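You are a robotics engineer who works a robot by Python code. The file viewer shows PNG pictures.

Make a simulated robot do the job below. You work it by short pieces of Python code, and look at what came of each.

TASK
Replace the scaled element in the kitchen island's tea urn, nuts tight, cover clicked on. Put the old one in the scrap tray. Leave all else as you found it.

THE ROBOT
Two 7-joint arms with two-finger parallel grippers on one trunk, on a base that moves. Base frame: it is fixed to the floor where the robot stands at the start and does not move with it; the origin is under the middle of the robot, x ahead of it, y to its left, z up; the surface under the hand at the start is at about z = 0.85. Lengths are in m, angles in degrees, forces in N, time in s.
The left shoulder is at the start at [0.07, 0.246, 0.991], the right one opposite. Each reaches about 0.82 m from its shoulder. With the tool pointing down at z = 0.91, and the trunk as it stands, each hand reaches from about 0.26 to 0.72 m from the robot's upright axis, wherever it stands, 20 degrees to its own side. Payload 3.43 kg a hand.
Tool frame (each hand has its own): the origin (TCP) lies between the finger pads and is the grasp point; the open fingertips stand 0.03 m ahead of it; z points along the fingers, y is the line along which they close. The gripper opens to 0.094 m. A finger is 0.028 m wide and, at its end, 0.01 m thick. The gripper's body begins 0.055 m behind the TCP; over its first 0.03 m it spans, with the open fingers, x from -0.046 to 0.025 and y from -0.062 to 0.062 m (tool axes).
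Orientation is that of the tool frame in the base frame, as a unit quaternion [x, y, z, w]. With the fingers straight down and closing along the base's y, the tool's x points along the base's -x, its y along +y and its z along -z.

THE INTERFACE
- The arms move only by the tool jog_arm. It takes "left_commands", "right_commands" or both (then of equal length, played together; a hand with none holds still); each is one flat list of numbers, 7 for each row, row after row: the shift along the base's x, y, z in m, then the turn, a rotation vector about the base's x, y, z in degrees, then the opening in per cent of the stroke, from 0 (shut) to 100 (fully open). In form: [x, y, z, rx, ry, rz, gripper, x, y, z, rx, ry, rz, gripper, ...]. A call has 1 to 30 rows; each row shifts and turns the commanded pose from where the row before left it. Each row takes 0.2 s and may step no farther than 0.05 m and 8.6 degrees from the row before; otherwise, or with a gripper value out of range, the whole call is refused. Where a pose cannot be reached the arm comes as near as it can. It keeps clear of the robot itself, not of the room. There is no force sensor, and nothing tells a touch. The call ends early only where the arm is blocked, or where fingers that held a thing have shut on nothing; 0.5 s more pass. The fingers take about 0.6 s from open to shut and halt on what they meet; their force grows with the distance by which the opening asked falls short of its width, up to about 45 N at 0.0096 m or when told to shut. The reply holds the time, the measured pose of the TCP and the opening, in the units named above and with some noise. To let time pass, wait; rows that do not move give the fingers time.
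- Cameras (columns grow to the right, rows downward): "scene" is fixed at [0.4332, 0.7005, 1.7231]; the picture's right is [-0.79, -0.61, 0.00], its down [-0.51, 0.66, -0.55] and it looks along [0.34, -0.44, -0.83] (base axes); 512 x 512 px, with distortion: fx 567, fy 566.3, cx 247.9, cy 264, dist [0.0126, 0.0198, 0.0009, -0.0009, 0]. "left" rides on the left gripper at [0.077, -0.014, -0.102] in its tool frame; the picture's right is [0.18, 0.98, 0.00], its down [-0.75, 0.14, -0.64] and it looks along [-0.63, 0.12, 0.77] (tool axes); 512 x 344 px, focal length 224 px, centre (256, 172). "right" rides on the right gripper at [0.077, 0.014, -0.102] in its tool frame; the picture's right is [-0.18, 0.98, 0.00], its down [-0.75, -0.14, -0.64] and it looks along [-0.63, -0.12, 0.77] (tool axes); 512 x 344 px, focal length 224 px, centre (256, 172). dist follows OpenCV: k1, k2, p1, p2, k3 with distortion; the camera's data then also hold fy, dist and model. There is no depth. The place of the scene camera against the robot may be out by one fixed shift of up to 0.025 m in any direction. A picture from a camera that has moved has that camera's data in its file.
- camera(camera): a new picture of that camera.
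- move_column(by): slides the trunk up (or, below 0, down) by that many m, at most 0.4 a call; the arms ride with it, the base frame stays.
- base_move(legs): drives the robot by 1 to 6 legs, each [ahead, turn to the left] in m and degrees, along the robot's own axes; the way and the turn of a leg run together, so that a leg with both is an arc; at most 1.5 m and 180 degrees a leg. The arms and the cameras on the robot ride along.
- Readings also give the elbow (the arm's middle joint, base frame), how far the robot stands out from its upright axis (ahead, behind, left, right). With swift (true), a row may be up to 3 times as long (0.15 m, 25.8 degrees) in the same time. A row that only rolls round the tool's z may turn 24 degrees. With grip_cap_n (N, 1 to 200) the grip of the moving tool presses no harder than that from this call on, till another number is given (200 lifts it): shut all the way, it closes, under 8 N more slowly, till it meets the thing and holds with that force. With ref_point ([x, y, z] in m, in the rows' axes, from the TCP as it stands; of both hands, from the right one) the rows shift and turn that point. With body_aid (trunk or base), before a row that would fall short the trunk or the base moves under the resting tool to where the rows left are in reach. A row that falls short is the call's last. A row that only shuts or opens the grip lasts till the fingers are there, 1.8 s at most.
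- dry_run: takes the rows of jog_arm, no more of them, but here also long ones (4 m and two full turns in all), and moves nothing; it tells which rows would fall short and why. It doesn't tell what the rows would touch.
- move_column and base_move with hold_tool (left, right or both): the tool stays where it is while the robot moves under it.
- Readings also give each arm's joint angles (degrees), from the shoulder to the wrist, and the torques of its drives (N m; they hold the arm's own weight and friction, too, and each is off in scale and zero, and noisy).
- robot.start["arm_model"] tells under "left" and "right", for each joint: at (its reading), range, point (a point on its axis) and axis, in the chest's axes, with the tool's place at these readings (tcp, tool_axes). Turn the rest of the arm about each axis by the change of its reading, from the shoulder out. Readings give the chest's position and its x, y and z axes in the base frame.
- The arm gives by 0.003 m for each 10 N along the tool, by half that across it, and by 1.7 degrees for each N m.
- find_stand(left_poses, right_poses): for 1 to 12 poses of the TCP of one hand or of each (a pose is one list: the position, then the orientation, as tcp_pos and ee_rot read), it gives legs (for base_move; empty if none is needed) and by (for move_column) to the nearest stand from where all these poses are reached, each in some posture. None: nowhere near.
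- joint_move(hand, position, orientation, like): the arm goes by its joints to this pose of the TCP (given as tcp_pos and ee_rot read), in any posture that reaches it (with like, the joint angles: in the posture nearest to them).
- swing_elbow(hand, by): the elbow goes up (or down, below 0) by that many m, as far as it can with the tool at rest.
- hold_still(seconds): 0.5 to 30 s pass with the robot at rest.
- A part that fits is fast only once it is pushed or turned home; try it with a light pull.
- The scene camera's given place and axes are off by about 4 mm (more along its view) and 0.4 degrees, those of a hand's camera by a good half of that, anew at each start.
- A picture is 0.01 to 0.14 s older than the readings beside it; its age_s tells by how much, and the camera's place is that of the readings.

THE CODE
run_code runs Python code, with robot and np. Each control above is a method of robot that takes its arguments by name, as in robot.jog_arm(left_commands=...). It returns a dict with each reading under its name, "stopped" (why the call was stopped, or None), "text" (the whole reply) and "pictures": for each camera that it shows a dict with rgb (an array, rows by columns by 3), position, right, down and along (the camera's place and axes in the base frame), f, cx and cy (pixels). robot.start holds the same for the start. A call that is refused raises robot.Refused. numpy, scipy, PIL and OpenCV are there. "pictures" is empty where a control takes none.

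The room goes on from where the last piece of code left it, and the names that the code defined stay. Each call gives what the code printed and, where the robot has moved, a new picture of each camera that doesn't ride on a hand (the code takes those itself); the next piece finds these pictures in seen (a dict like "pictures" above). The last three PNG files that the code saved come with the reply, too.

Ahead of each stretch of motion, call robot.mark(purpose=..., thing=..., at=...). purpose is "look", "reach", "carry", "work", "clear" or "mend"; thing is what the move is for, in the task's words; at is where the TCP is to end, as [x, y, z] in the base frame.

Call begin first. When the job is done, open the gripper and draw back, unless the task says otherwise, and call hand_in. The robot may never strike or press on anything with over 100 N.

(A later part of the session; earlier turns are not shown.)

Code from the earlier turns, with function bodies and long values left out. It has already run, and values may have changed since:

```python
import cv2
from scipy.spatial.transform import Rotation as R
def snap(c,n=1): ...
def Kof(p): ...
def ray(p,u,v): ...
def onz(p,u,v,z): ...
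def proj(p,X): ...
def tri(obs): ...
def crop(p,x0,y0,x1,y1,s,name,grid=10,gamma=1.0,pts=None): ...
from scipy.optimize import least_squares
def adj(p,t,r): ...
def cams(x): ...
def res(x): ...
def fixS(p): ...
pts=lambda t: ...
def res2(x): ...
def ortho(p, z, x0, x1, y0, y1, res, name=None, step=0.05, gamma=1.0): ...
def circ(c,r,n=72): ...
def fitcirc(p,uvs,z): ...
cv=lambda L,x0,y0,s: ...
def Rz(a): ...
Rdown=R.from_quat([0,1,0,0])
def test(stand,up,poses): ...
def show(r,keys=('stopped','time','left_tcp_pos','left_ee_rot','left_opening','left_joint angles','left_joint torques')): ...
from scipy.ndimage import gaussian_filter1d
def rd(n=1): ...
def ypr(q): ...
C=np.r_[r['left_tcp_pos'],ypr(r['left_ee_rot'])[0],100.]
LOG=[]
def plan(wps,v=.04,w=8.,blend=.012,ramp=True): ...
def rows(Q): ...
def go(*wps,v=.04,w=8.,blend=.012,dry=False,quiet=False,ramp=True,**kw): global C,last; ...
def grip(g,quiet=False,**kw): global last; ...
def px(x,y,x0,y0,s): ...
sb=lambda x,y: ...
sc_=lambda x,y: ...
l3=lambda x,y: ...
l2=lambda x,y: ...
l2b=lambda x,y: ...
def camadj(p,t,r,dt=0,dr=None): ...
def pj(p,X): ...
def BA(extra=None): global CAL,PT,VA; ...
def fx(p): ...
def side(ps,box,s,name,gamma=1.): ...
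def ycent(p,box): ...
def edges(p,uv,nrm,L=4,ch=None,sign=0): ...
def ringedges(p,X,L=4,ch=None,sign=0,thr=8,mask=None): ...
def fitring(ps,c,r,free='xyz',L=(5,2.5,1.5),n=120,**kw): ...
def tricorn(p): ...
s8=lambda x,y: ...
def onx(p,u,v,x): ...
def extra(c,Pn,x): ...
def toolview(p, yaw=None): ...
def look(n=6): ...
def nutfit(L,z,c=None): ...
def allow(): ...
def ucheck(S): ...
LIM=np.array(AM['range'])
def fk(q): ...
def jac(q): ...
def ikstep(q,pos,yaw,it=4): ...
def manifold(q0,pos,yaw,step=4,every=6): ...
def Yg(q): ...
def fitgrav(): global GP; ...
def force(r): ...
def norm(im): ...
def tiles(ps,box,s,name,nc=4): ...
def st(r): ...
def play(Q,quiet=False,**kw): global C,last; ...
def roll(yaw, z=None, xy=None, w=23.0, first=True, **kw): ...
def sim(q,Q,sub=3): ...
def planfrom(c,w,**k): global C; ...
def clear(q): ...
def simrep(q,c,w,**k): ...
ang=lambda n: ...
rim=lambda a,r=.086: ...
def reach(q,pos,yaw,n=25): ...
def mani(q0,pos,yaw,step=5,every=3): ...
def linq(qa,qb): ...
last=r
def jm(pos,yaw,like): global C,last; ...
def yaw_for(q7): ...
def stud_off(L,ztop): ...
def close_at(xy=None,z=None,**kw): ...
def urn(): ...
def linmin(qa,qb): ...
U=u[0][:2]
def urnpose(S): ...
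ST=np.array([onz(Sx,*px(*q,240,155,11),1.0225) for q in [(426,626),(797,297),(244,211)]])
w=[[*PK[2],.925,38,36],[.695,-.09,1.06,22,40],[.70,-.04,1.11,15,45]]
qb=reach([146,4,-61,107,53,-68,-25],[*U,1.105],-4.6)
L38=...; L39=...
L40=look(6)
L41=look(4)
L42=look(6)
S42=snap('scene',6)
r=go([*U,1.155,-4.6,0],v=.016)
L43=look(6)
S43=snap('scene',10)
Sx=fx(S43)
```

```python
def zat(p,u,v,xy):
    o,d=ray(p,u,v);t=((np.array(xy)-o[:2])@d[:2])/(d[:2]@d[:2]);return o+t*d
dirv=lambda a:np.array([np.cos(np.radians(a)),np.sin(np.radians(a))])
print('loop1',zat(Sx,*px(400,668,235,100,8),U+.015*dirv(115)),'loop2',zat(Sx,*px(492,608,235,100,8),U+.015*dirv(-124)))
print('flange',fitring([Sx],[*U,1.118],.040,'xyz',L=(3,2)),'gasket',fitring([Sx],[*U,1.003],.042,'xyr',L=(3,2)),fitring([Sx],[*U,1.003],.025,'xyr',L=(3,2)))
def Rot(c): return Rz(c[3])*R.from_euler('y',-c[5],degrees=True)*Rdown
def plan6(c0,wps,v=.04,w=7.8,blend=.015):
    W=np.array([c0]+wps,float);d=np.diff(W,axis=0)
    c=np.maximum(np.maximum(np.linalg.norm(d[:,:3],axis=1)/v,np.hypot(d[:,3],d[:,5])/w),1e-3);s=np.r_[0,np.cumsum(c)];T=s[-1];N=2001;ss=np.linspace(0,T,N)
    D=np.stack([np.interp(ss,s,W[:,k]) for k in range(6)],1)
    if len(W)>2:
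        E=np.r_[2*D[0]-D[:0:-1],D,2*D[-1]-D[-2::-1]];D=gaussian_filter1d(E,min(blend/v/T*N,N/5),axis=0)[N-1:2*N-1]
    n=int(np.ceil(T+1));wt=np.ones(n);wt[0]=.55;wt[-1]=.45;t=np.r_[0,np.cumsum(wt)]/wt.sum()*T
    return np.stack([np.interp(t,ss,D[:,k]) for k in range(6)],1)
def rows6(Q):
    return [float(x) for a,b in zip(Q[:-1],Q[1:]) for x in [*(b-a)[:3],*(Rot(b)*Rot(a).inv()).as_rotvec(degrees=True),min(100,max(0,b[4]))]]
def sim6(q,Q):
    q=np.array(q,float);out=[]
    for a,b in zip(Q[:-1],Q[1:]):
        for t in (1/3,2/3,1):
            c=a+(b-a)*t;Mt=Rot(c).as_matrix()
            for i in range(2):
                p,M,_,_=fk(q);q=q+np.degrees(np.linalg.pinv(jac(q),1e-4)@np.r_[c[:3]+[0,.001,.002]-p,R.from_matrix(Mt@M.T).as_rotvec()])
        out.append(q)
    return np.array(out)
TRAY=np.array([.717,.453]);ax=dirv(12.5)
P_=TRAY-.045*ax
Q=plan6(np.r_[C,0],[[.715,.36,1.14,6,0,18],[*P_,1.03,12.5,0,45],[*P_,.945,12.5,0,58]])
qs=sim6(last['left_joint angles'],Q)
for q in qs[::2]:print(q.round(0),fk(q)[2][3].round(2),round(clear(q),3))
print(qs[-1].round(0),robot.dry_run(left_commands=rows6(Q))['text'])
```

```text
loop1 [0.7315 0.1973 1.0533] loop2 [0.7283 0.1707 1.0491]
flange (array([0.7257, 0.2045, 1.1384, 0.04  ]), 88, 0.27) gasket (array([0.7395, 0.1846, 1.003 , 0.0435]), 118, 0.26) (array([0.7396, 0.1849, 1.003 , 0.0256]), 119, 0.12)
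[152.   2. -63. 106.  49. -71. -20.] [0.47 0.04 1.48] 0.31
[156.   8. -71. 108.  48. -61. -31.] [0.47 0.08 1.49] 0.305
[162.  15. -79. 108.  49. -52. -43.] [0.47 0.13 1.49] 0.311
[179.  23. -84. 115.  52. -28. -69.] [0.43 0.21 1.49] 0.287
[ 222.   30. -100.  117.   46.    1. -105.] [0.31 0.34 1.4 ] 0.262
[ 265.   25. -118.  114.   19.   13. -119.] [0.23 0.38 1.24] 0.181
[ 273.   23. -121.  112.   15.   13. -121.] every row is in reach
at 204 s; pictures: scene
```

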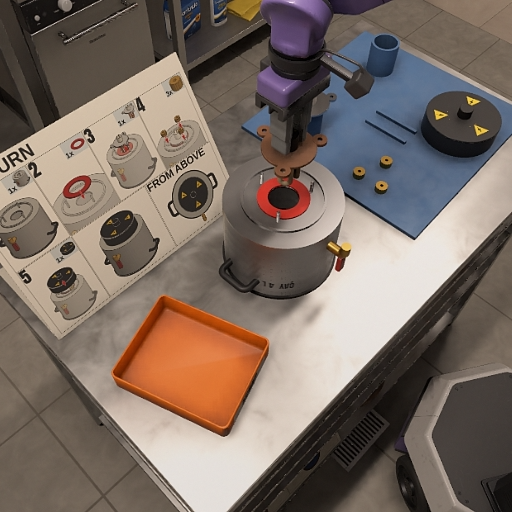

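```python
for az in (25,35,45):
  for tl_ in (50,58):
    P_=TRAY+[0,.01]-.042*dirv(az)
    Q=plan6(np.r_[C,0],[[.73,.37,1.14,az*.5,0,20],[*P_,1.03,az,0,tl_-5],[*P_,.935,az,0,tl_]])
    qs=sim6(last['left_joint angles'],Q);print(az,tl_,qs[-1].round(0),fk(qs[-1])[2][3].round(2),np.minimum(qs-LIM[:,0],LIM[:,1]-qs).min(0).round(0))
def mani6(q0,c,step=5,every=4):
    out=[];Mt=Rot(c).as_matrix()
    for sg in (1,-1):
        q=q0.copy();n0=None
        for k in range(90):
            n=np.linalg.svd(jac(q))[2][-1];n=n*sg if n0 is None else n*np.sign(n@n0);n0=n;q=q+step*n
            for i in range(2):
                p,M,_,_=fk(q);q=q+np.degrees(np.linalg.pinv(jac(q),1e-4)@np.r_[c[:3]-p,R.from_matrix(Mt@M.T).as_rotvec()])
            if k%every==0 and not ((q<LIM[:,0])|(q>LIM[:,1])).any():print(sg,q.round(0),fk(q)[2][3].round(2),round(clear(q),3))
az=30;P_=TRAY-.042*dirv(az);Q=plan6(np.r_[C,0],[[.73,.37,1.14,az*.5,0,20],[*P_,1.03,az,0,50],[*P_,.935,az,0,58]]);mani6(sim6(last['left_joint angles'],Q)[-1],Q[-1])
```

```text
25 50 [ 258.   35. -119.  114.    3.   29.  -93.] [0.28 0.39 1.26] [-88.  25.  28.  25. 108.  93.  78.]
25 58 [ 271.   28. -124.  114.  -11.   31.  -95.] [0.24 0.38 1.21] [-101.   25.   23.   22.  109.   93.   77.]
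35 50 [ 241.   45. -114.  116.   -5.   42.  -70.] [0.34 0.38 1.31] [-71.  25.  33.  23. 106.  93.  93.]
35 58 [ 251.   43. -121.  117.  -21.   50.  -68.] [0.32 0.39 1.28] [-81.  25.  26.  20. 107.  93.  91.]
45 50 [215.  53. -99. 117.  -1.  50. -51.] [0.42 0.36 1.35] [-45.  25.  48.  22. 105.  93. 104.]
45 58 [ 219.   56. -104.  117.  -13.   63.  -49.] [0.42 0.36 1.34] [-49.  25.  43.  19. 105.  93. 102.]
1 [157.  55. -76. 117. -38.  66.  -3.] [0.54 0.26 1.36] 0.146
1 [142.  52. -68. 117. -38.  69.   5.] [0.57 0.23 1.35] 0.146
1 [126.  47. -62. 117. -37.  73.  14.] [0.6  0.19 1.33] 0.146
1 [112.  41. -57. 117. -35.  77.  25.] [0.62 0.15 1.29] 0.14
1 [ 98.  34. -55. 117. -33.  80.  36.] [0.62 0.1  1.25] 0.123
1 [ 85.  26. -55. 117. -29.  82.  48.] [0.62 0.06 1.19] 0.1
1 [ 72.  18. -57. 117. -25.  83.  61.] [0.6  0.04 1.14] 0.077
1 [ 60.  11. -61. 117. -20.  82.  74.] [0.57 0.02 1.08] 0.058
1 [ 48.   5. -65. 117. -15.  81.  87.] [0.53 0.02 1.03] 0.057
1 [ 36.   0. -71. 117. -10.  78. 100.] [0.48 0.02 0.99] 0.076
1 [ 24.  -3. -77. 117.  -5.  75. 113.] [0.43 0.04 0.96] 0.074
1 [ 12.  -5. -84. 117.  -1.  71. 126.] [0.38 0.07 0.95] 0.057
1 [  0.  -6. -91. 117.   2.  67. 139.] [0.33 0.1  0.94] 0.051
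1 [-12.  -5. -98. 117.   4.  62. 153.] [0.29 0.14 0.95] 0.056
1 [ -24.   -3. -104.  117.    6.   58.  167.] [0.26 0.19 0.96] 0.073
at 204 s; pictures: none, as the robot has not moved
```

```python
for az in (-5,-20,-35):
    P_=TRAY-.05*dirv(az)
    Q=plan6(np.r_[C,0],[[.72,.37,1.145,az*.5,0,25],[*P_,1.03,az,0,54],[*P_,.935,az,0,60]])
    qs=sim6(last['left_joint angles'],Q);print(az,qs[-1].round(0),fk(qs[-1])[2][3].round(2),np.minimum(qs-LIM[:,0],LIM[:,1]-qs).min(0).round(0),robot.dry_run(left_commands=rows6(Q))['text'])
    if az==-20: mani6(qs[-1],Q[-1])
```

```text
-5 [ 257.   35. -126.   99.   50.  -24. -134.] [0.28 0.39 1.26] [-87.  25.  21.  32. 113.  94.  38.] every row is in reach
-20 [ 247.   47. -130.   85.   56.  -51. -122.] [0.34 0.39 1.29] [-77.  25.  17.  35. 108.  94.  50.] every row is in reach
-1 [ 168.   72. -103.   85.  127.  -94. -121.] [0.52 0.32 1.3 ] 0.14
-1 [ 154.   72.  -93.   85.  134.  -99. -118.] [0.53 0.31 1.29] 0.14
-1 [ 139.   72.  -84.   85.  141. -104. -115.] [0.55 0.3  1.28] 0.14
-1 [ 124.   71.  -74.   85.  149. -110. -111.] [0.56 0.29 1.26] 0.14
-1 [ 110.   69.  -66.   85.  157. -115. -106.] [0.57 0.28 1.25] 0.14
-35 [ 247.   58. -136.   67.   59.  -74. -111.] [0.39 0.39 1.27] [-77.  25.  11.  35. 105.  90.  61.] every row is in reach
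at 204 s; pictures: scene
```

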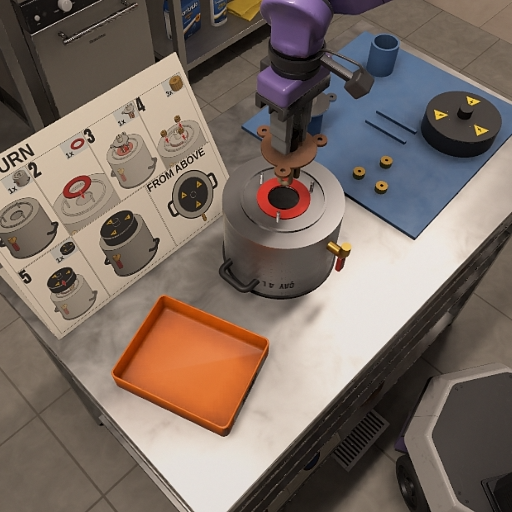

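```python
C6=np.r_[C,0]
def go6(*wps,**k):
    global C6,C,last
    Q=plan6(C6,list(wps),**k);r=robot.jog_arm(left_commands=rows6(Q));C6=Q[-1].copy();C=C6[:5].copy();last=r;LOG.append((C.copy(),{k:v for k,v in r.items() if k!='pictures'}));st(r)
    if r['stopped']: print(r['text']);raise RuntimeError('stopped')
    return r
P_=TRAY-.05*dirv(0)
w=[[.72,.37,1.145,-2,0,25],[*P_,1.03,0,0,55],[*P_,.945,0,0,61]]
print(robot.dry_run(left_commands=rows6(plan6(C6,w)))['text'])
robot.mark(purpose='carry',thing='old element',at=[*P_,.921])
go6(*w);print(last['text'])
L44=look(4);S44=snap('scene',6)
crop(S44,100,250,400,512,4,'a.png',20,.8);side([L43,L44],(140,20,370,215),3,'b.png',.8)
```

```text
every row is in reach
t 207.0  cmd [0.667 0.453 0.945 0.    0.   ] dpos [ 2.3  1.7 -3. ] dfk [ 0.5  2.9 -2.3] dyaw -0.3 tilt [-60.8  -0.3] open 0.025 
    q [155.2, 63.5, -89.9, 103.0, 146.6, -87.4, -127.4] t7 0.01 F [ 0.  -1.7  7.1  0.2 -0.2  0.4] [60.0, -300.0]
time: 207.0
left_tcp_pos: [0.6693, 0.4547, 0.942]
left_ee_rot: [0.001, 0.863, -0.001, 0.506]
left_opening: 0.025
left_joint angles: [155.2, 63.5, -89.9, 103.0, 146.6, -87.4, -127.4]
left_joint torques: [0.34, -17.15, -3.96, -2.12, 0.84, -0.61, 0.01]
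left_elbow: [0.5384, 0.2889, 1.328]
right_tcp_pos: [0.4678, -0.5134, 1.4045]
right_ee_rot: [0.333, 0.943, 0.0, 0.0]
right_opening: 0.0938
right_joint angles: [141.2, -4.0, 18.9, 28.9, 50.6, -147.9, 73.7]
right_joint torques: [17.24, 2.6, -0.23, -6.85, -0.07, 0.01, -0.18]
right_elbow: [0.2004, -0.3825, 1.4391]
left joints allow a turn about the tool's z of: [60.0, -300.0]
trunk travel left (down, up): [-0.811, 0.029]
robot x, y, heading: [0.1264, -0.0428, -39.1]
stands out: [0.618, 0.272, 0.768, 0.309]
chest position: [0.1252, -0.0445, 1.2314]
chest axes: [[0.7775, -0.6289, -0.0004], [0.6289, 0.7775, -0.0003], [0.0005, 0.0, 1.0]]
at 207 s; pictures: scene, a.png, b.png
```

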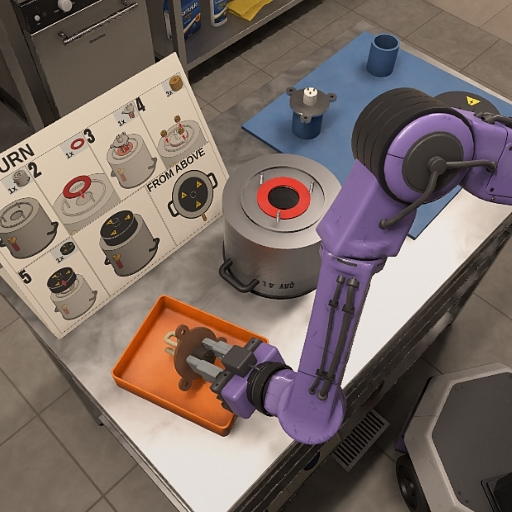

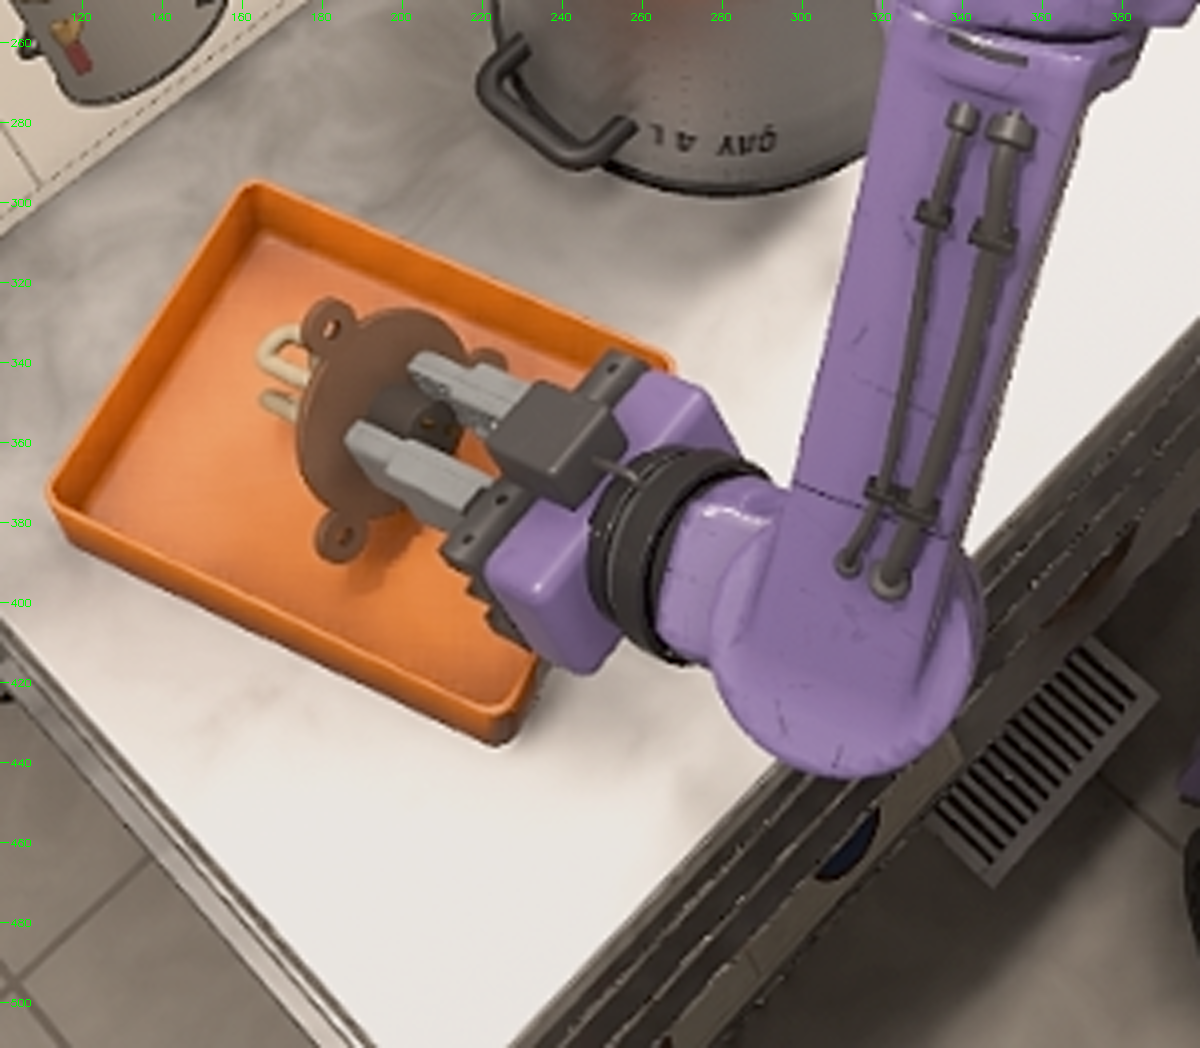

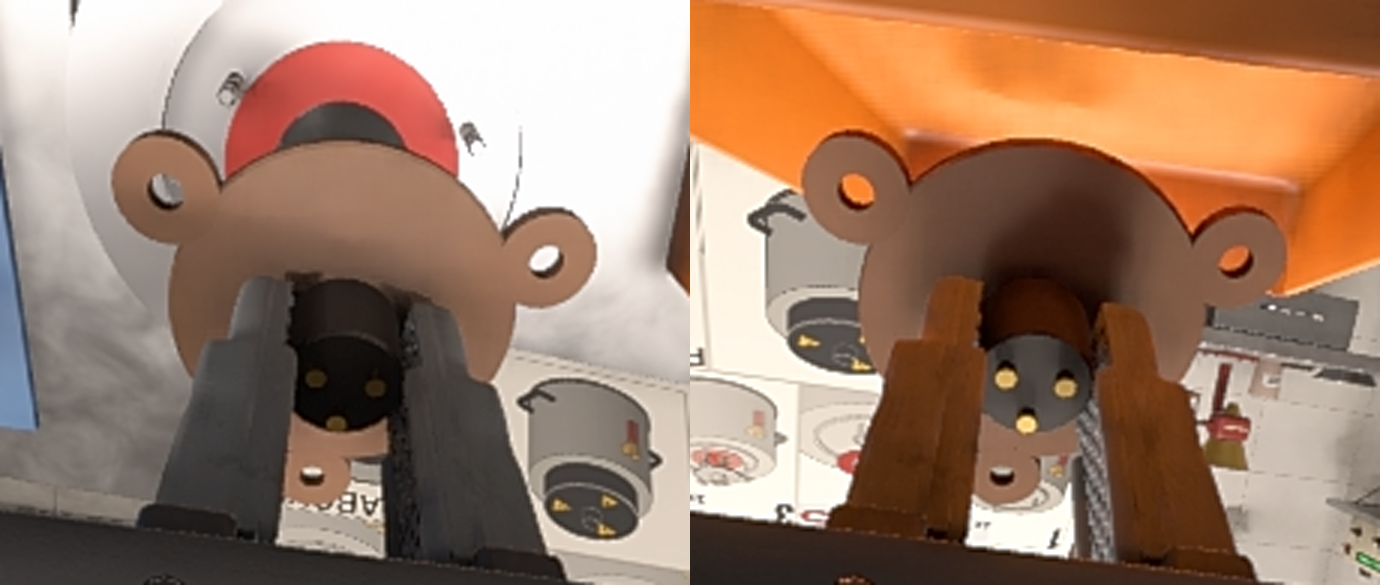

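```python
f0=force(last)[2]
r=go6([*P_,.926,0,0,61],v=.008)
for z in (.923,.920):
    if force(r)[2]<f0-3:break
    r=go6([*P_,z,0,0,61],v=.008)
L45=look(4);S45=snap('scene',6)
side([L44,L45],(140,20,370,215),3,'b.png',.8)
print(last['left_joint torques'])
```

```text
t 208.9  cmd [0.667 0.453 0.926 0.    0.   ] dpos [ 0.3 -1.8 -1.4] dfk [-0.9  0.2 -0.1] dyaw -0.4 tilt [-60.7  -0.5] open 0.025 
    q [155.3, 66.2, -88.8, 101.6, 147.1, -87.1, -129.1] t7 -0.05 F [ 0.8 -2.5  7.8  0.4  0.1  0.5] [50.0, -300.0]
t 209.6  cmd [0.667 0.453 0.923 0.    0.   ] dpos [-0.9  0.2 -0.3] dfk [-1.5  1.1  0.7] dyaw -0.4 tilt [-60.7  -0.5] open 0.025 
    q [155.3, 66.7, -88.8, 101.2, 147.2, -87.2, -129.2] t7 -0.05 F [ 1.2 -1.8  5.8  0.3 -0.2  0.5] [50.0, -300.0]
t 210.2  cmd [0.667 0.453 0.92  0.    0.   ] dpos [-0.7 -1.2  0. ] dfk [-1.6  0.4  1.3] dyaw -0.4 tilt [-60.7  -0.5] open 0.025 
    q [155.3, 67.1, -88.6, 101.0, 147.3, -87.2, -129.5] t7 -0.03 F [ 1.1 -1.6  6.   0.2 -0.1  0.4] [50.0, -300.0]
[0.21, -17.07, -3.29, -2.03, 0.71, -0.6, -0.03]
at 210 s; pictures: scene, b.png
```

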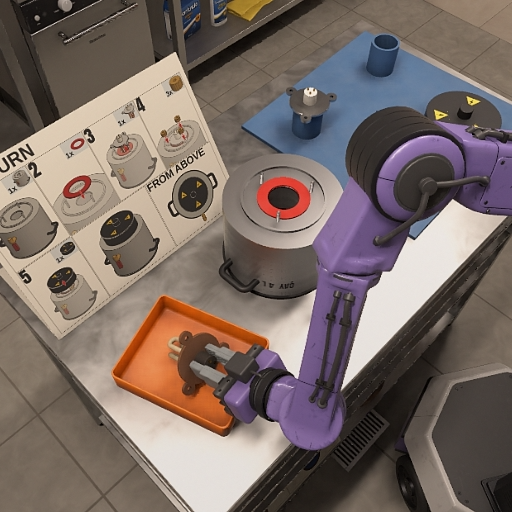

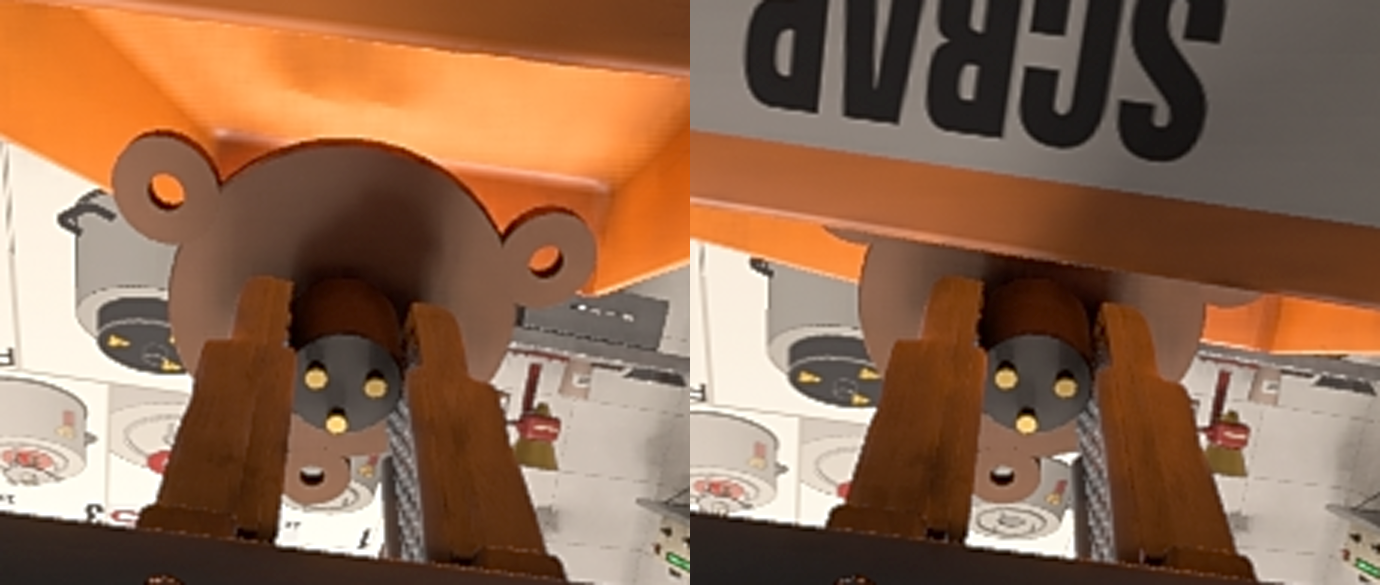

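```python
go6([*P_,.917,0,0,61],v=.008)
robot.mark(purpose='clear',thing='old element',at=[P_[0]-.03,P_[1],.97])
grip(50);C6[4]=50
L46=look(3);S46=snap('scene',4)
side([S45,S46],(100,280,290,450),4,'a.png',.8);side([L45,L46],(140,20,370,215),3,'b.png',.8)
NE=np.mean([PT[k] for k in('eN','eR','eF')],0);print(NE,[np.degrees(np.arctan2(*(PT[k]-NE)[1::-1])) for k in('eN','eR','eF')])
w=[[P_[0]-.03,P_[1],.945,0,50,61],[P_[0]-.02,P_[1]-.01,1.06,0,50,40],[.70,.30,1.13,-2,50,10],[.78,.05,1.12,-4,50,0],[*NE[:2],1.06,-4.4,45,0],[*NE[:2],1.03,-4.4,45,0]]
Q=plan6(C6,w);print(len(Q));qs=sim6(last['left_joint angles'],Q)
for q in qs[::3]:print(q.round(0),fk(q)[2][3].round(2),round(clear(q),3))
print(qs[-1].round(0),robot.dry_run(left_commands=rows6(Q))['text'])
```

```text
t 211.0  cmd [0.667 0.453 0.917 0.    0.   ] dpos [-0.9 -0.6  0.7] dfk [-1.2  0.4  0.7] dyaw -0.5 tilt [-61.4  -0.5] open 0.025 
    q [155.6, 68.0, -88.5, 100.4, 147.8, -87.6, -130.0] t7 -0.03 F [ 0.8 -2.3  2.   0.2  0.1  0.3] [50.0, -300.0]
t 211.5  cmd [ 0.667  0.453  0.917  0.    50.   ] dpos [-1.1  0.  -0.8] dfk [-1.   0.4  0.1] dyaw -0.4 tilt [-61.1  -0.6] open 0.0471 
    q [155.5, 68.0, -88.4, 100.3, 147.5, -87.3, -129.7] t7 0.04 F [ 1.  -0.9  2.7  0.   0.   0.1] [50.0, -300.0]
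[ 0.8752 -0.1003  0.9341] [np.float64(115.11398855821652), np.float64(-124.23332302212852), np.float64(-4.387212917949304)]
23
[ 156.   65.  -91.  104.  148.  -90. -128.] [0.54 0.3  1.32] 0.136
[ 144.   40.  -95.  115.  128.  -81. -108.] [0.55 0.19 1.4 ] 0.288
[131.  16. -91. 117. 105. -77. -77.] [0.56 0.06 1.41] 0.293
[125.  -1. -85. 113.  91. -84. -47.] [ 0.53 -0.03  1.4 ] 0.286
[123. -13. -77. 109.  90. -87. -28.] [ 0.5  -0.08  1.38] 0.281
[121. -18. -69.  96.  89. -92.  -7.] [ 0.49 -0.1   1.37] 0.287
[113. -14. -63.  74.  90. -92.  10.] [ 0.52 -0.1   1.33] 0.307
[104.  -8. -61.  56.  90. -91.  20.] [ 0.55 -0.09  1.29] 0.307
[104.  -8. -61.  56.  90. -91.  20.] every row is in reach
at 212 s; pictures: scene, a.png, b.png
```

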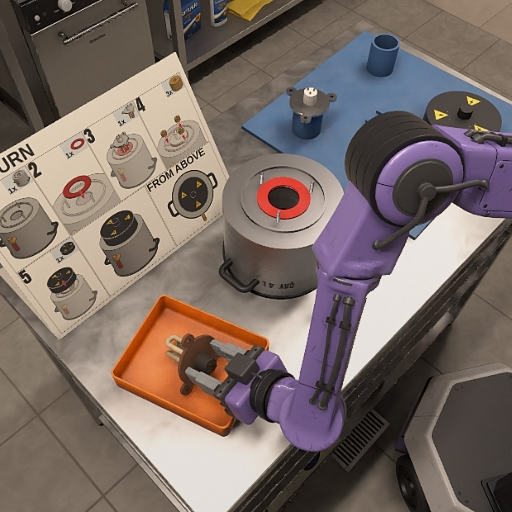

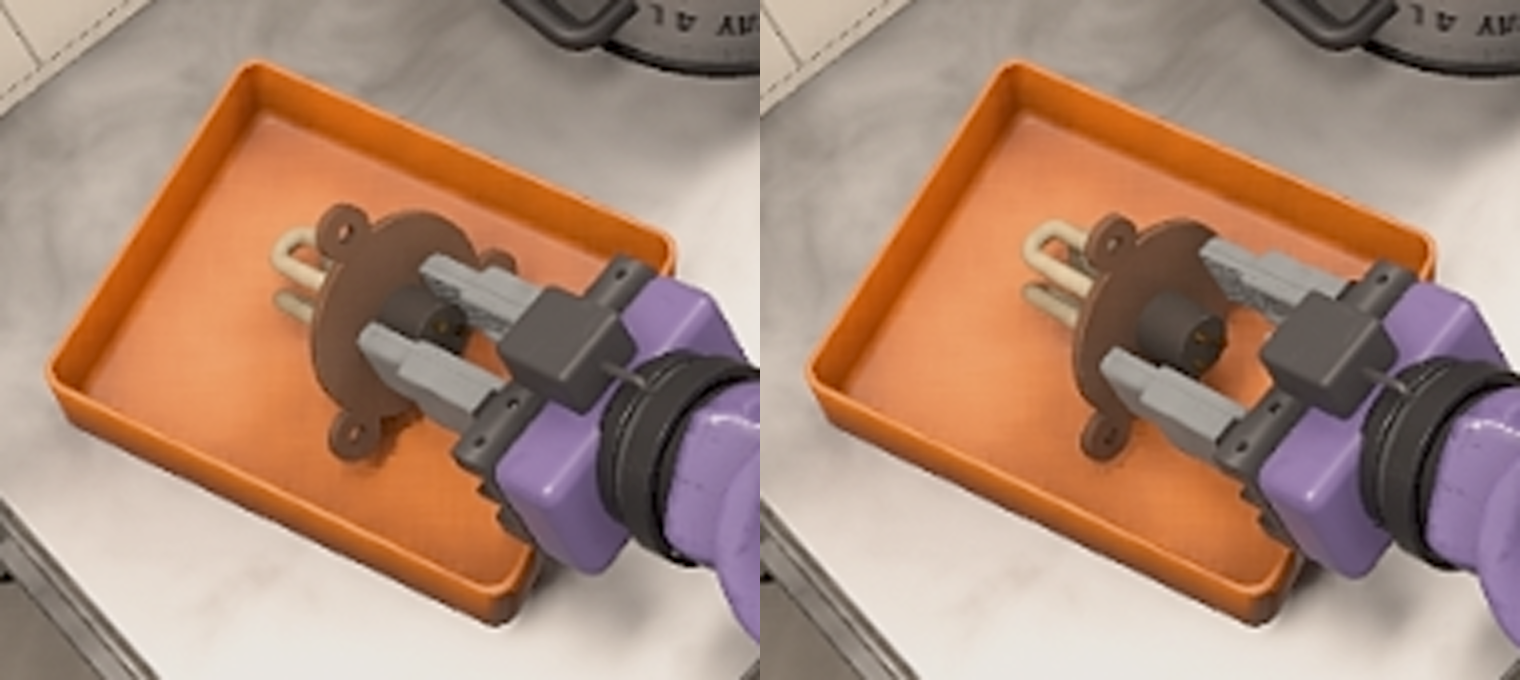

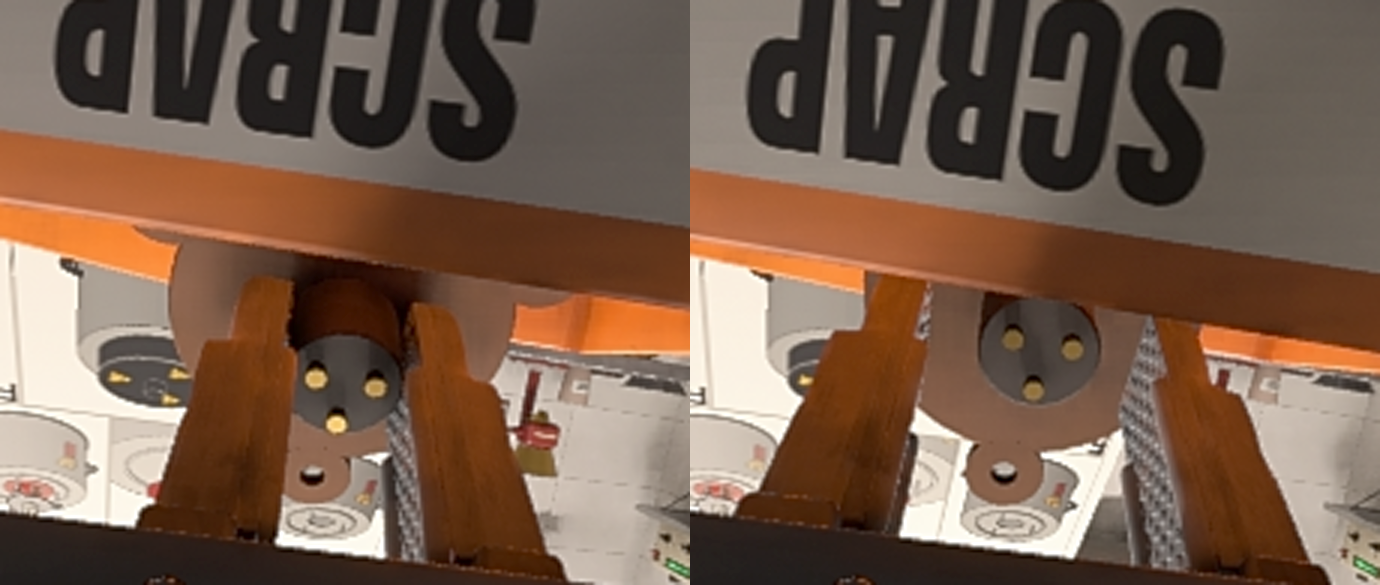

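```python
robot.mark(purpose='reach',thing='new element',at=[*NE[:2],.9715])
go6(*w);print(last['left_elbow'])
L47=look(6);S47=snap('scene',12);p=toolview(L47)
print(fitring([p],[*NE[:2],.9595],.013,'xy',L=(4,2,1.5)),fitring([fx(L47)],[*NE[:2],.9595],.013,'xy',L=(4,2,1.5)));urn()
crop(p,140,20,370,175,5,'a.png',20,.8,np.r_[pj(p,circ(np.r_[C[:2],.9595],.013,36)),pj(p,np.array([np.r_[C[:2]+.0475*dirv(a+C[3]),.934] for a in (0,120,240)]))])
crop(S47,240,155,335,240,11,'b.png',5,.8)
```

```text
t 217.3  cmd [ 0.8752 -0.1003  1.03   -4.4    45.    ] dpos [-0.8  1.5  1.3] dfk [-1.2  1.9  2.3] dyaw -0.2 tilt [ 0.  -0.1] open 0.0411 
    q [104.6, -8.0, -59.8, 56.9, 88.6, -90.3, 19.7] t7 -0.01 F [ 0.6  0.3 -0.7 -0.1  0.2  0. ] [190.0, -150.0]
[0.546, -0.0861, 1.2895]
(array([ 0.8754, -0.0993,  0.9595,  0.013 ]), 120, 0.24) (array([ 0.8757, -0.0993,  0.9595,  0.013 ]), 120, 0.15)
   urn [0.7398 0.1848] (119, 0.12)
at 217 s; pictures: scene, a.png, b.png
```

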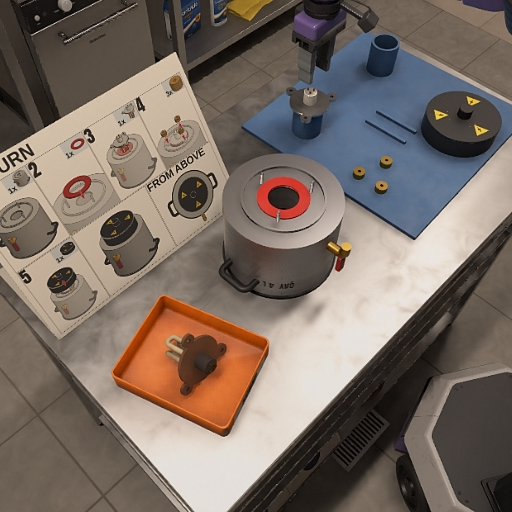

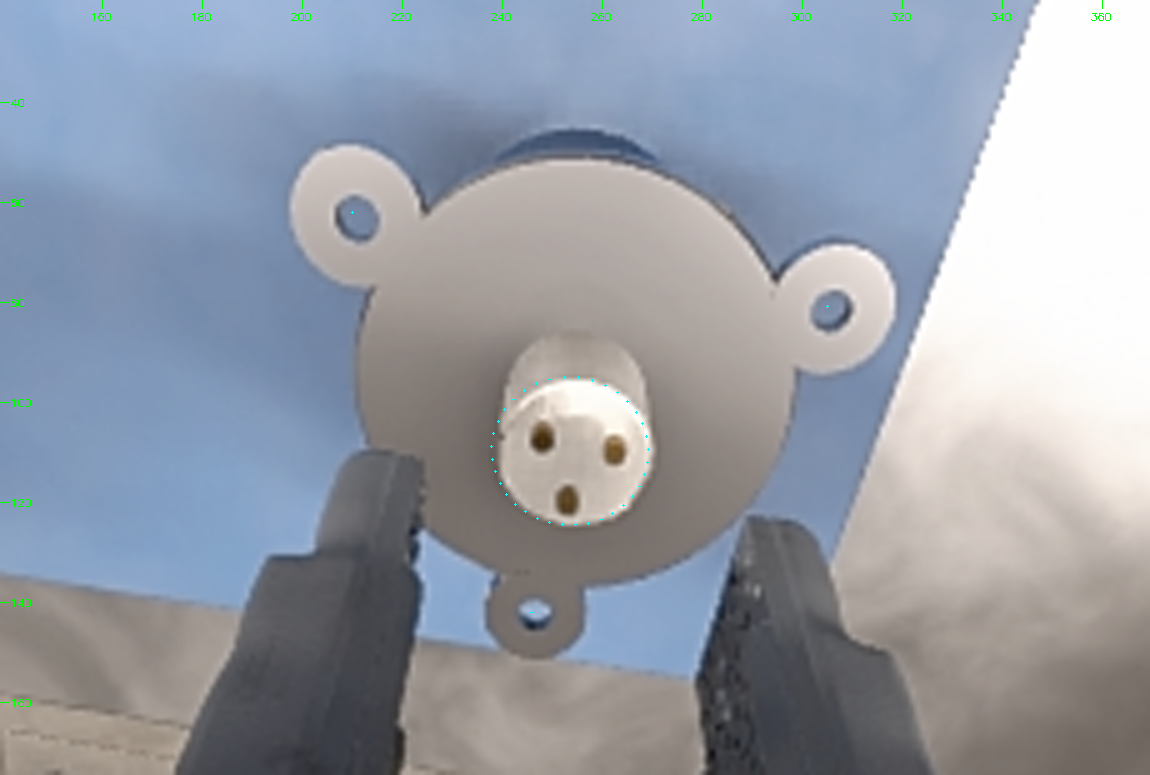

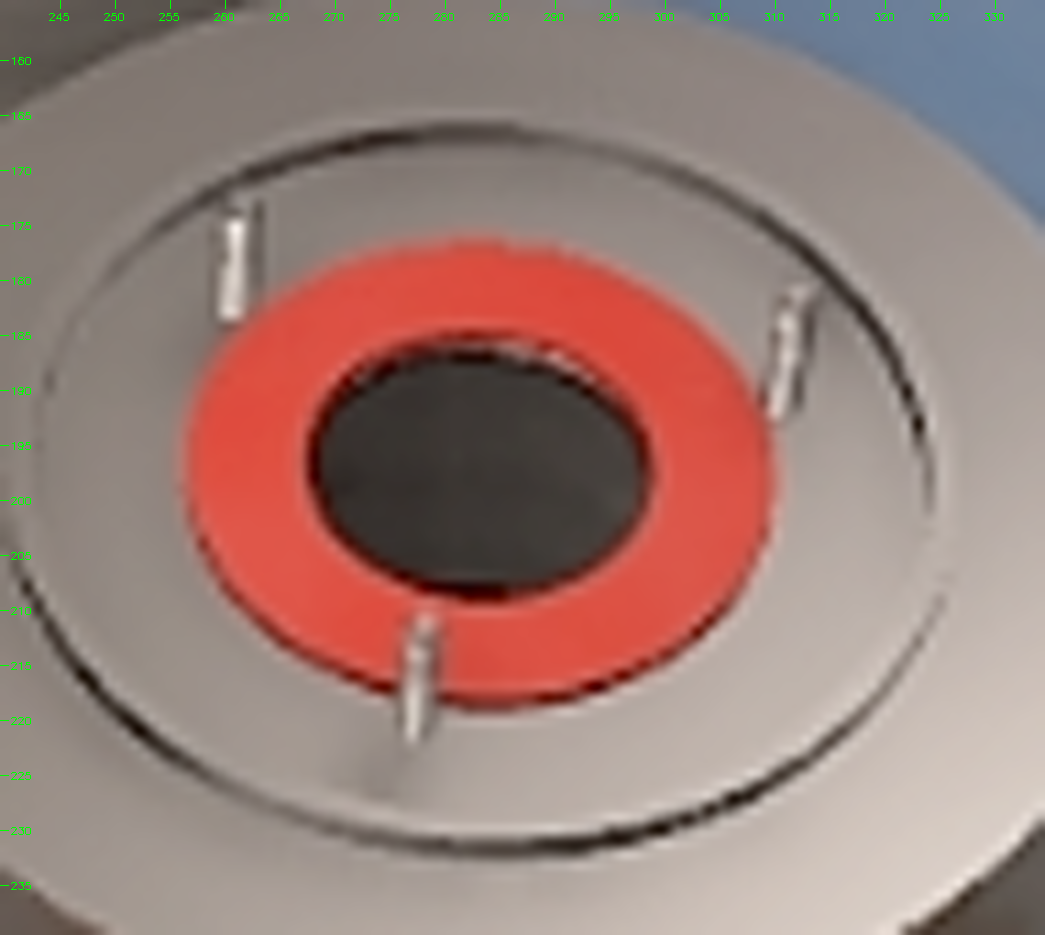

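```python
G=[.8752,-.0991]
go([*G,1.0,-4.4,45],[*G,.9712,-4.4,42],v=.025)
L48=look(4);p=toolview(L48);a=fitring([p],[*G,.9595],.013,'xy',L=(4,2,1.5));print(a)
Ls=[L39,L48]
if np.linalg.norm(a[0][:2]-G)<.002:
    grip(0);L49=look(6)
    robot.mark(purpose='carry',thing='new element',at=[*U,1.0435])
    go([*G,1.055,-4.4,0],v=.018);L50=look(6);Ls+=[L43,L50]
S50=snap('scene',6)
tiles(Ls,(160,50,350,205),4,'a.png',2);crop(S50,265,20,365,150,7,'b.png',10,.8)
```

```text
t 218.7  cmd [ 0.8752 -0.0991  0.9712 -4.4    42.    ] dpos [-1.3 -0.5  0.3] dfk [-1.8  1.2  1.5] dyaw -0.2 tilt [ 0.  -0.2] open 0.0411 
    q [97.9, -7.3, -59.9, 55.2, 90.7, -84.9, 17.2] t7 -0.07 F [ 0.3 -0.2 -1.3 -0.1  0.  -0. ] [190.0, -150.0]
(array([ 0.8751, -0.0982,  0.9595,  0.013 ]), 106, 0.38)
t 219.2  cmd [ 0.8752 -0.0991  0.9712 -4.4     0.    ] dpos [-1.4 -0.8  0.3] dfk [-1.6  0.5  1.7] dyaw -0.2 tilt [ 0.  -0.2] open 0.0252 
    q [97.9, -7.3, -59.9, 55.1, 90.7, -84.9, 17.2] t7 -0.06 F [ 0.4  0.9 -0.7 -0.3  0.1 -0. ] [190.0, -150.0]
t 221.9  cmd [ 0.8752 -0.0991  1.055  -4.4     0.    ] dpos [-2.1 -0.1  2.5] dfk [-3.3  0.5  3.5] dyaw -0.2 tilt [ 0.  -0.2] open 0.0252 
    q [107.1, -8.7, -60.7, 57.7, 89.1, -93.3, 20.8] t7 -0.06 F [-0.   0.3  2.4 -0.1 -0.  -0. ] [190.0, -150.0]
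at 222 s; pictures: scene, a.png, b.png
```

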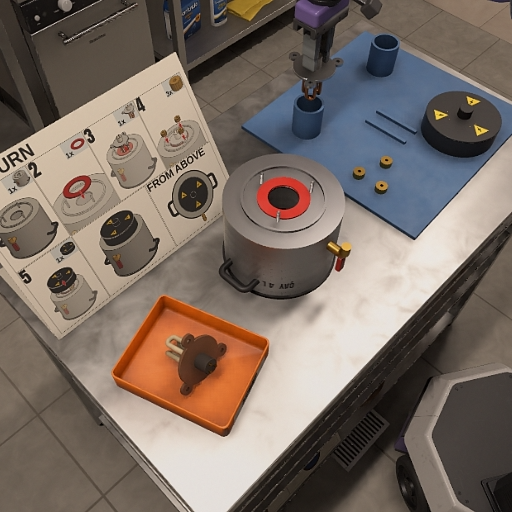

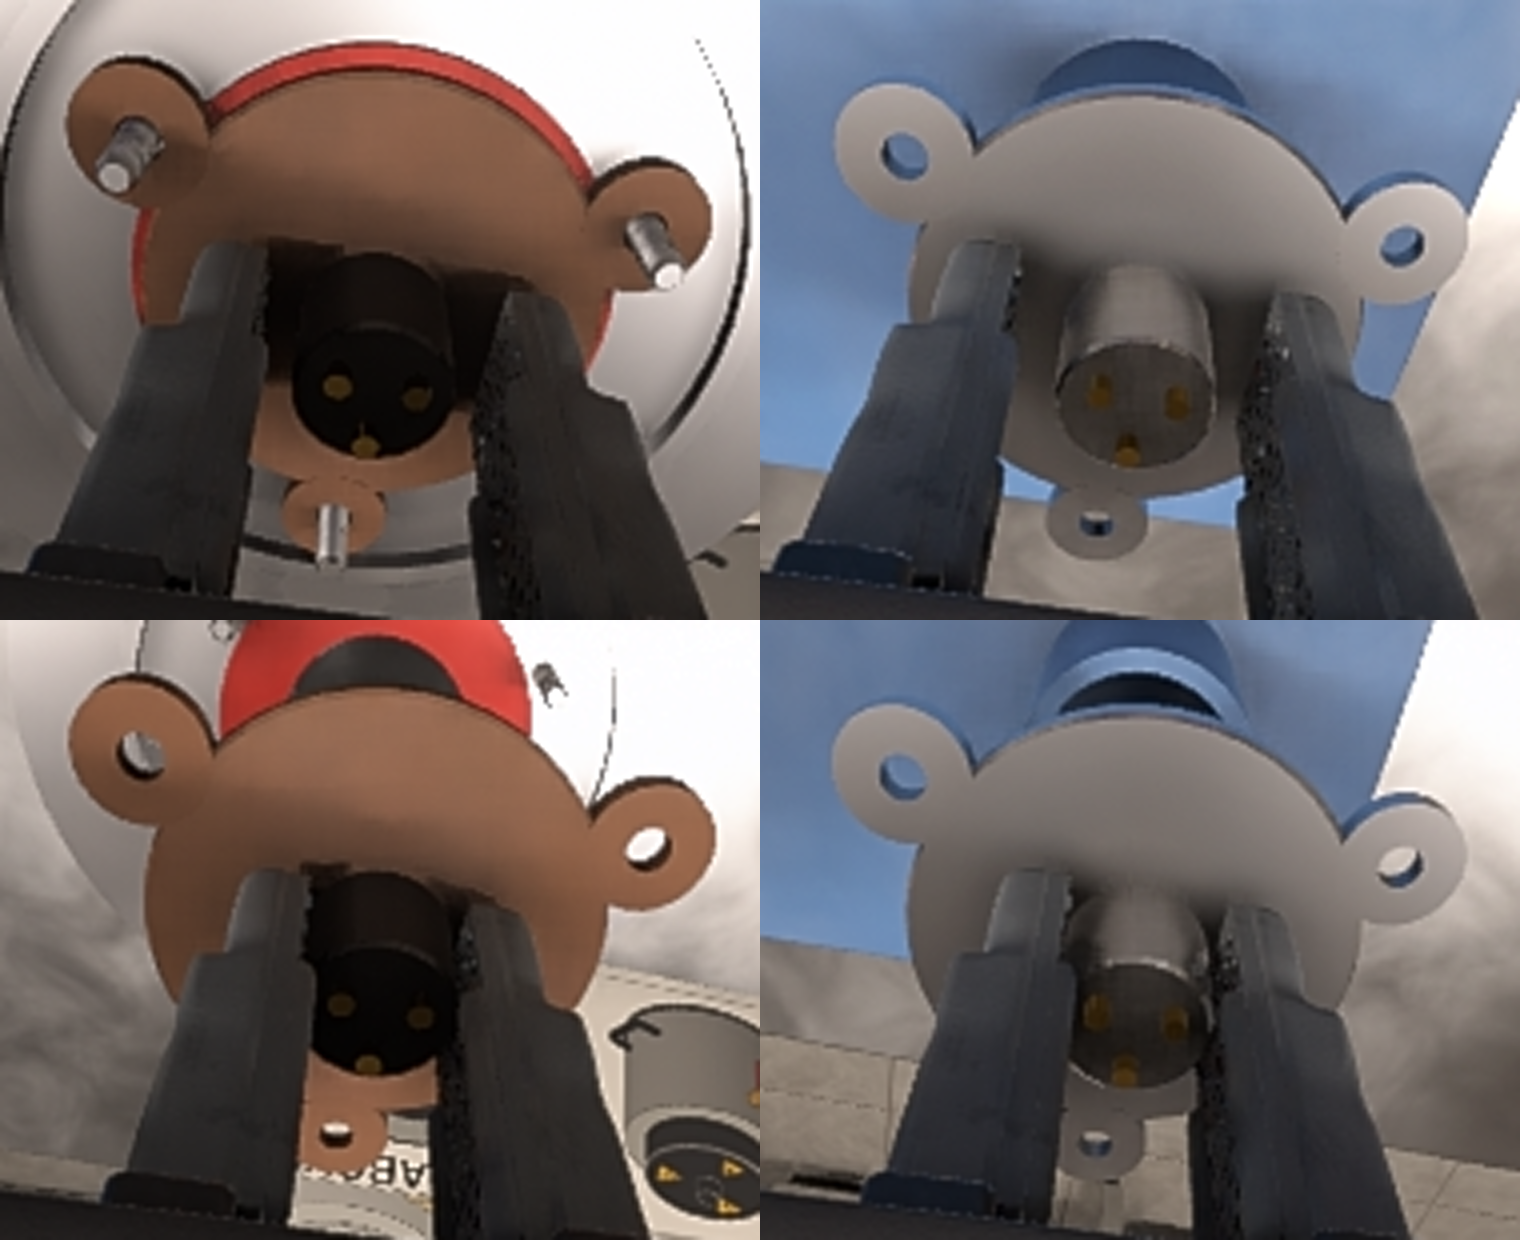

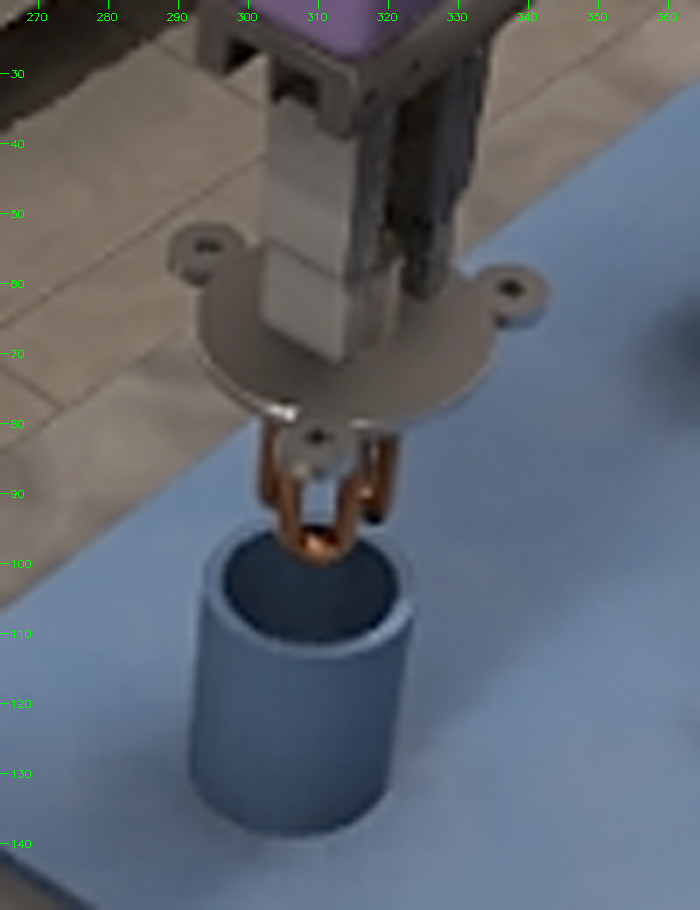

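```python
def handview(L):
    # camera in an upright hand frame: origin TCP, axes as the base's at yaw 0
    q=dict(L);q['C']=np.zeros(5);return toolview(q)
def rings(m):
    Rb,re,rh,rf,rp,hp=m;o=[]
    for a in (0,120,240):
        c=np.r_[Rb*dirv(a),0];o+=[('e%d'%a,c,re),('h%d'%a,c,rh)]
    return o+[('f',np.zeros(3),rf),('p',np.array([0,0,hp]),rp)]
def rays(p,uv):
    if 'dist' in p: xy=cv2.undistortPoints(uv.reshape(-1,1,2).astype(float),Kof(p),np.array(p['dist'])).reshape(-1,2)
    else: xy=(uv-[p['cx'],p['cy']])/p['f']
    d=xy[:,:1]*p['right']+xy[:,1:]*p['down']+p['along'];return d/np.linalg.norm(d,axis=1)[:,None]
def eledges(p,pose,m,L,holes=True,opening=.025):
    Rm=R.from_rotvec(pose[3:]).as_matrix();E={};cam=Rm.T@(p['position']-pose[:3])
    for n,c,r in rings(m):
        if n[0]=='h' and not holes: continue
        X=circ(c,r,{'e':60,'h':24,'f':160,'p':60}[n[0]]);nr=(X-c)/r;ok=np.ones(len(X),bool)
        face=((cam-X)*nr).sum(1)
        if n[0]=='e': ok&=(np.linalg.norm(X[:,:2],axis=1)>m[3]+.002)&(face<0.003)
        if n[0]=='h': ok&=face>-.2
        if n[0]=='f':
            ok&=face<0.003
            for a in (0,120,240): ok&=np.linalg.norm(X[:,:2]-m[0]*dirv(a),axis=1)>m[1]+.002
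        W=X@Rm.T+pose[:3]
        if 'dist' not in p:
            for t in np.linspace(0.02,.6,40):
                Y=W+(p['position']-W)*t;ok&=~((np.abs(Y[:,0])<.0165)&(Y[:,2]>-.033)&(np.abs(Y[:,1])>opening/2-.0015)&(np.abs(Y[:,1])<opening/2+np.where(Y[:,2]>-.005,.019,.013)))
        uv=pj(p,W);tg=np.roll(uv,-1,0)-np.roll(uv,1,0);nn=np.stack([tg[:,1],-tg[:,0]],1);nn/=np.linalg.norm(nn,axis=1)[:,None]
        e,g,off=edges(p,uv,nn,L);ok&=(g>5)&(np.abs(off)<L-.3)
        if ok.any():E[n]=e[ok]
    return E
def elres(p,pose,m,E):
    Rm=R.from_rotvec(pose[3:]).as_matrix();o=Rm.T@(p['position']-pose[:3]);out=[]
    for n,c,r in rings(m):
        if n in E:
            d=rays(p,E[n])@Rm;t=(c[2]-o[2])/d[:,2];out.append((np.linalg.norm((o+d*t[:,None]-c)[:,:2],axis=1)-r)/t*p['f'])
    return np.concatenate(out)
M0=np.array([.0477,.0115,.0036,.04,.013,.025])
def pnp(p,uvs,z):
    X=np.array([np.r_[M0[0]*dirv(a),0] for a in (0,120,240)]+[[0,0,M0[5]]])
    return least_squares(lambda x:(pj(p,R.from_rotvec(x[3:]).apply(X)+x[:3])-uvs).ravel(),[0,0,z,0,0,0]).x
t4=lambda L:np.array([px(x%760,y%620,160,50,4) for x,y in L]);t5=lambda L:np.array([px(x,y,140,20,5) for x,y in L])
items=[(L38,t5([(527,605),(828,300),(350,205),(569,447)]),False,.0415),(L43,t4([(336,1133),(648,847),(140,754),(378,1012)]),True,.025),
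       (L47,t5([(535,614),(831,310),(357,218),(574,452)]),True,.041),(L48,t4([(1096,522),(1402,245),(905,155),(1136,405)]),True,.041),(L50,t4([(1096,1143),(1400,865),(904,776),(1135,1025)]),True,.025)]
ps=[handview(i[0]) for i in items];poses=[pnp(p,i[1],-.04) for p,i in zip(ps,items)];m=M0.copy()
for x in poses:print((x[:3]*1000).round(1),np.degrees(x[3:]).round(2))
for L in (2.5,1.5,1.2):
    Es=[eledges(p,x,m,L,i[2],i[3]) for p,x,i in zip(ps,poses,items)]
    f=lambda x:np.concatenate([elres(p,x[5+6*k:11+6*k],np.r_[m[0],x[:5]],E) for k,(p,E) in enumerate(zip(ps,Es))])
    s=least_squares(f,np.r_[m[1:],np.concatenate(poses)],loss='cauchy',f_scale=.3,x_scale=.001);m[1:]=s.x[:5];poses=list(s.x[5:].reshape(-1,6))
print(m,np.median(np.abs(s.fun)))
for x in poses:print((x[:3]*1000).round(1),np.degrees(x[3:]).round(2))
ME=m.copy();POLD=poses[1];PNEW=poses[4]
def elpts(x): return R.from_rotvec(x[3:]).apply(np.concatenate([circ(c,r,max(12,int(r*3000))) for n,c,r in rings(ME)]))+x[:3]
crop(ps[4],160,50,350,205,6,'a.png',20,.8,pj(ps[4],elpts(PNEW)));crop(ps[1],160,50,350,205,6,'b.png',20,.8,pj(ps[1],elpts(POLD)))
```

```text
[ -0.8  -0.4 -96.7] [-0.47  0.69 -0.38]
[ -2.5   0.  -36.2] [-0.74 -0.07 -0.19]
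[  1.1   1.  -97.6] [ 0.48 -0.66  0.18]
[  1.2   0.5 -37.6] [-0.25 -0.27 -0.1 ]
[  1.4   0.4 -37.8] [-0.22 -0.54  0.04]
[0.0477 0.0109 0.0036 0.0403 0.0128 0.0236] 0.1266608542901408
[  0.4  -0.3 -97.1] [-0.18 -0.31 -0.3 ]
[ -2.1   0.2 -35.7] [-0.35  0.08 -0.21]
[  0.9   1.1 -96.1] [-0.05  0.2   0.07]
[  1.3   0.7 -37. ] [-0.24  0.09 -0.04]
[  1.4   0.3 -36.8] [-0.28  0.15 -0.07]
at 222 s; pictures: a.png, b.png
```

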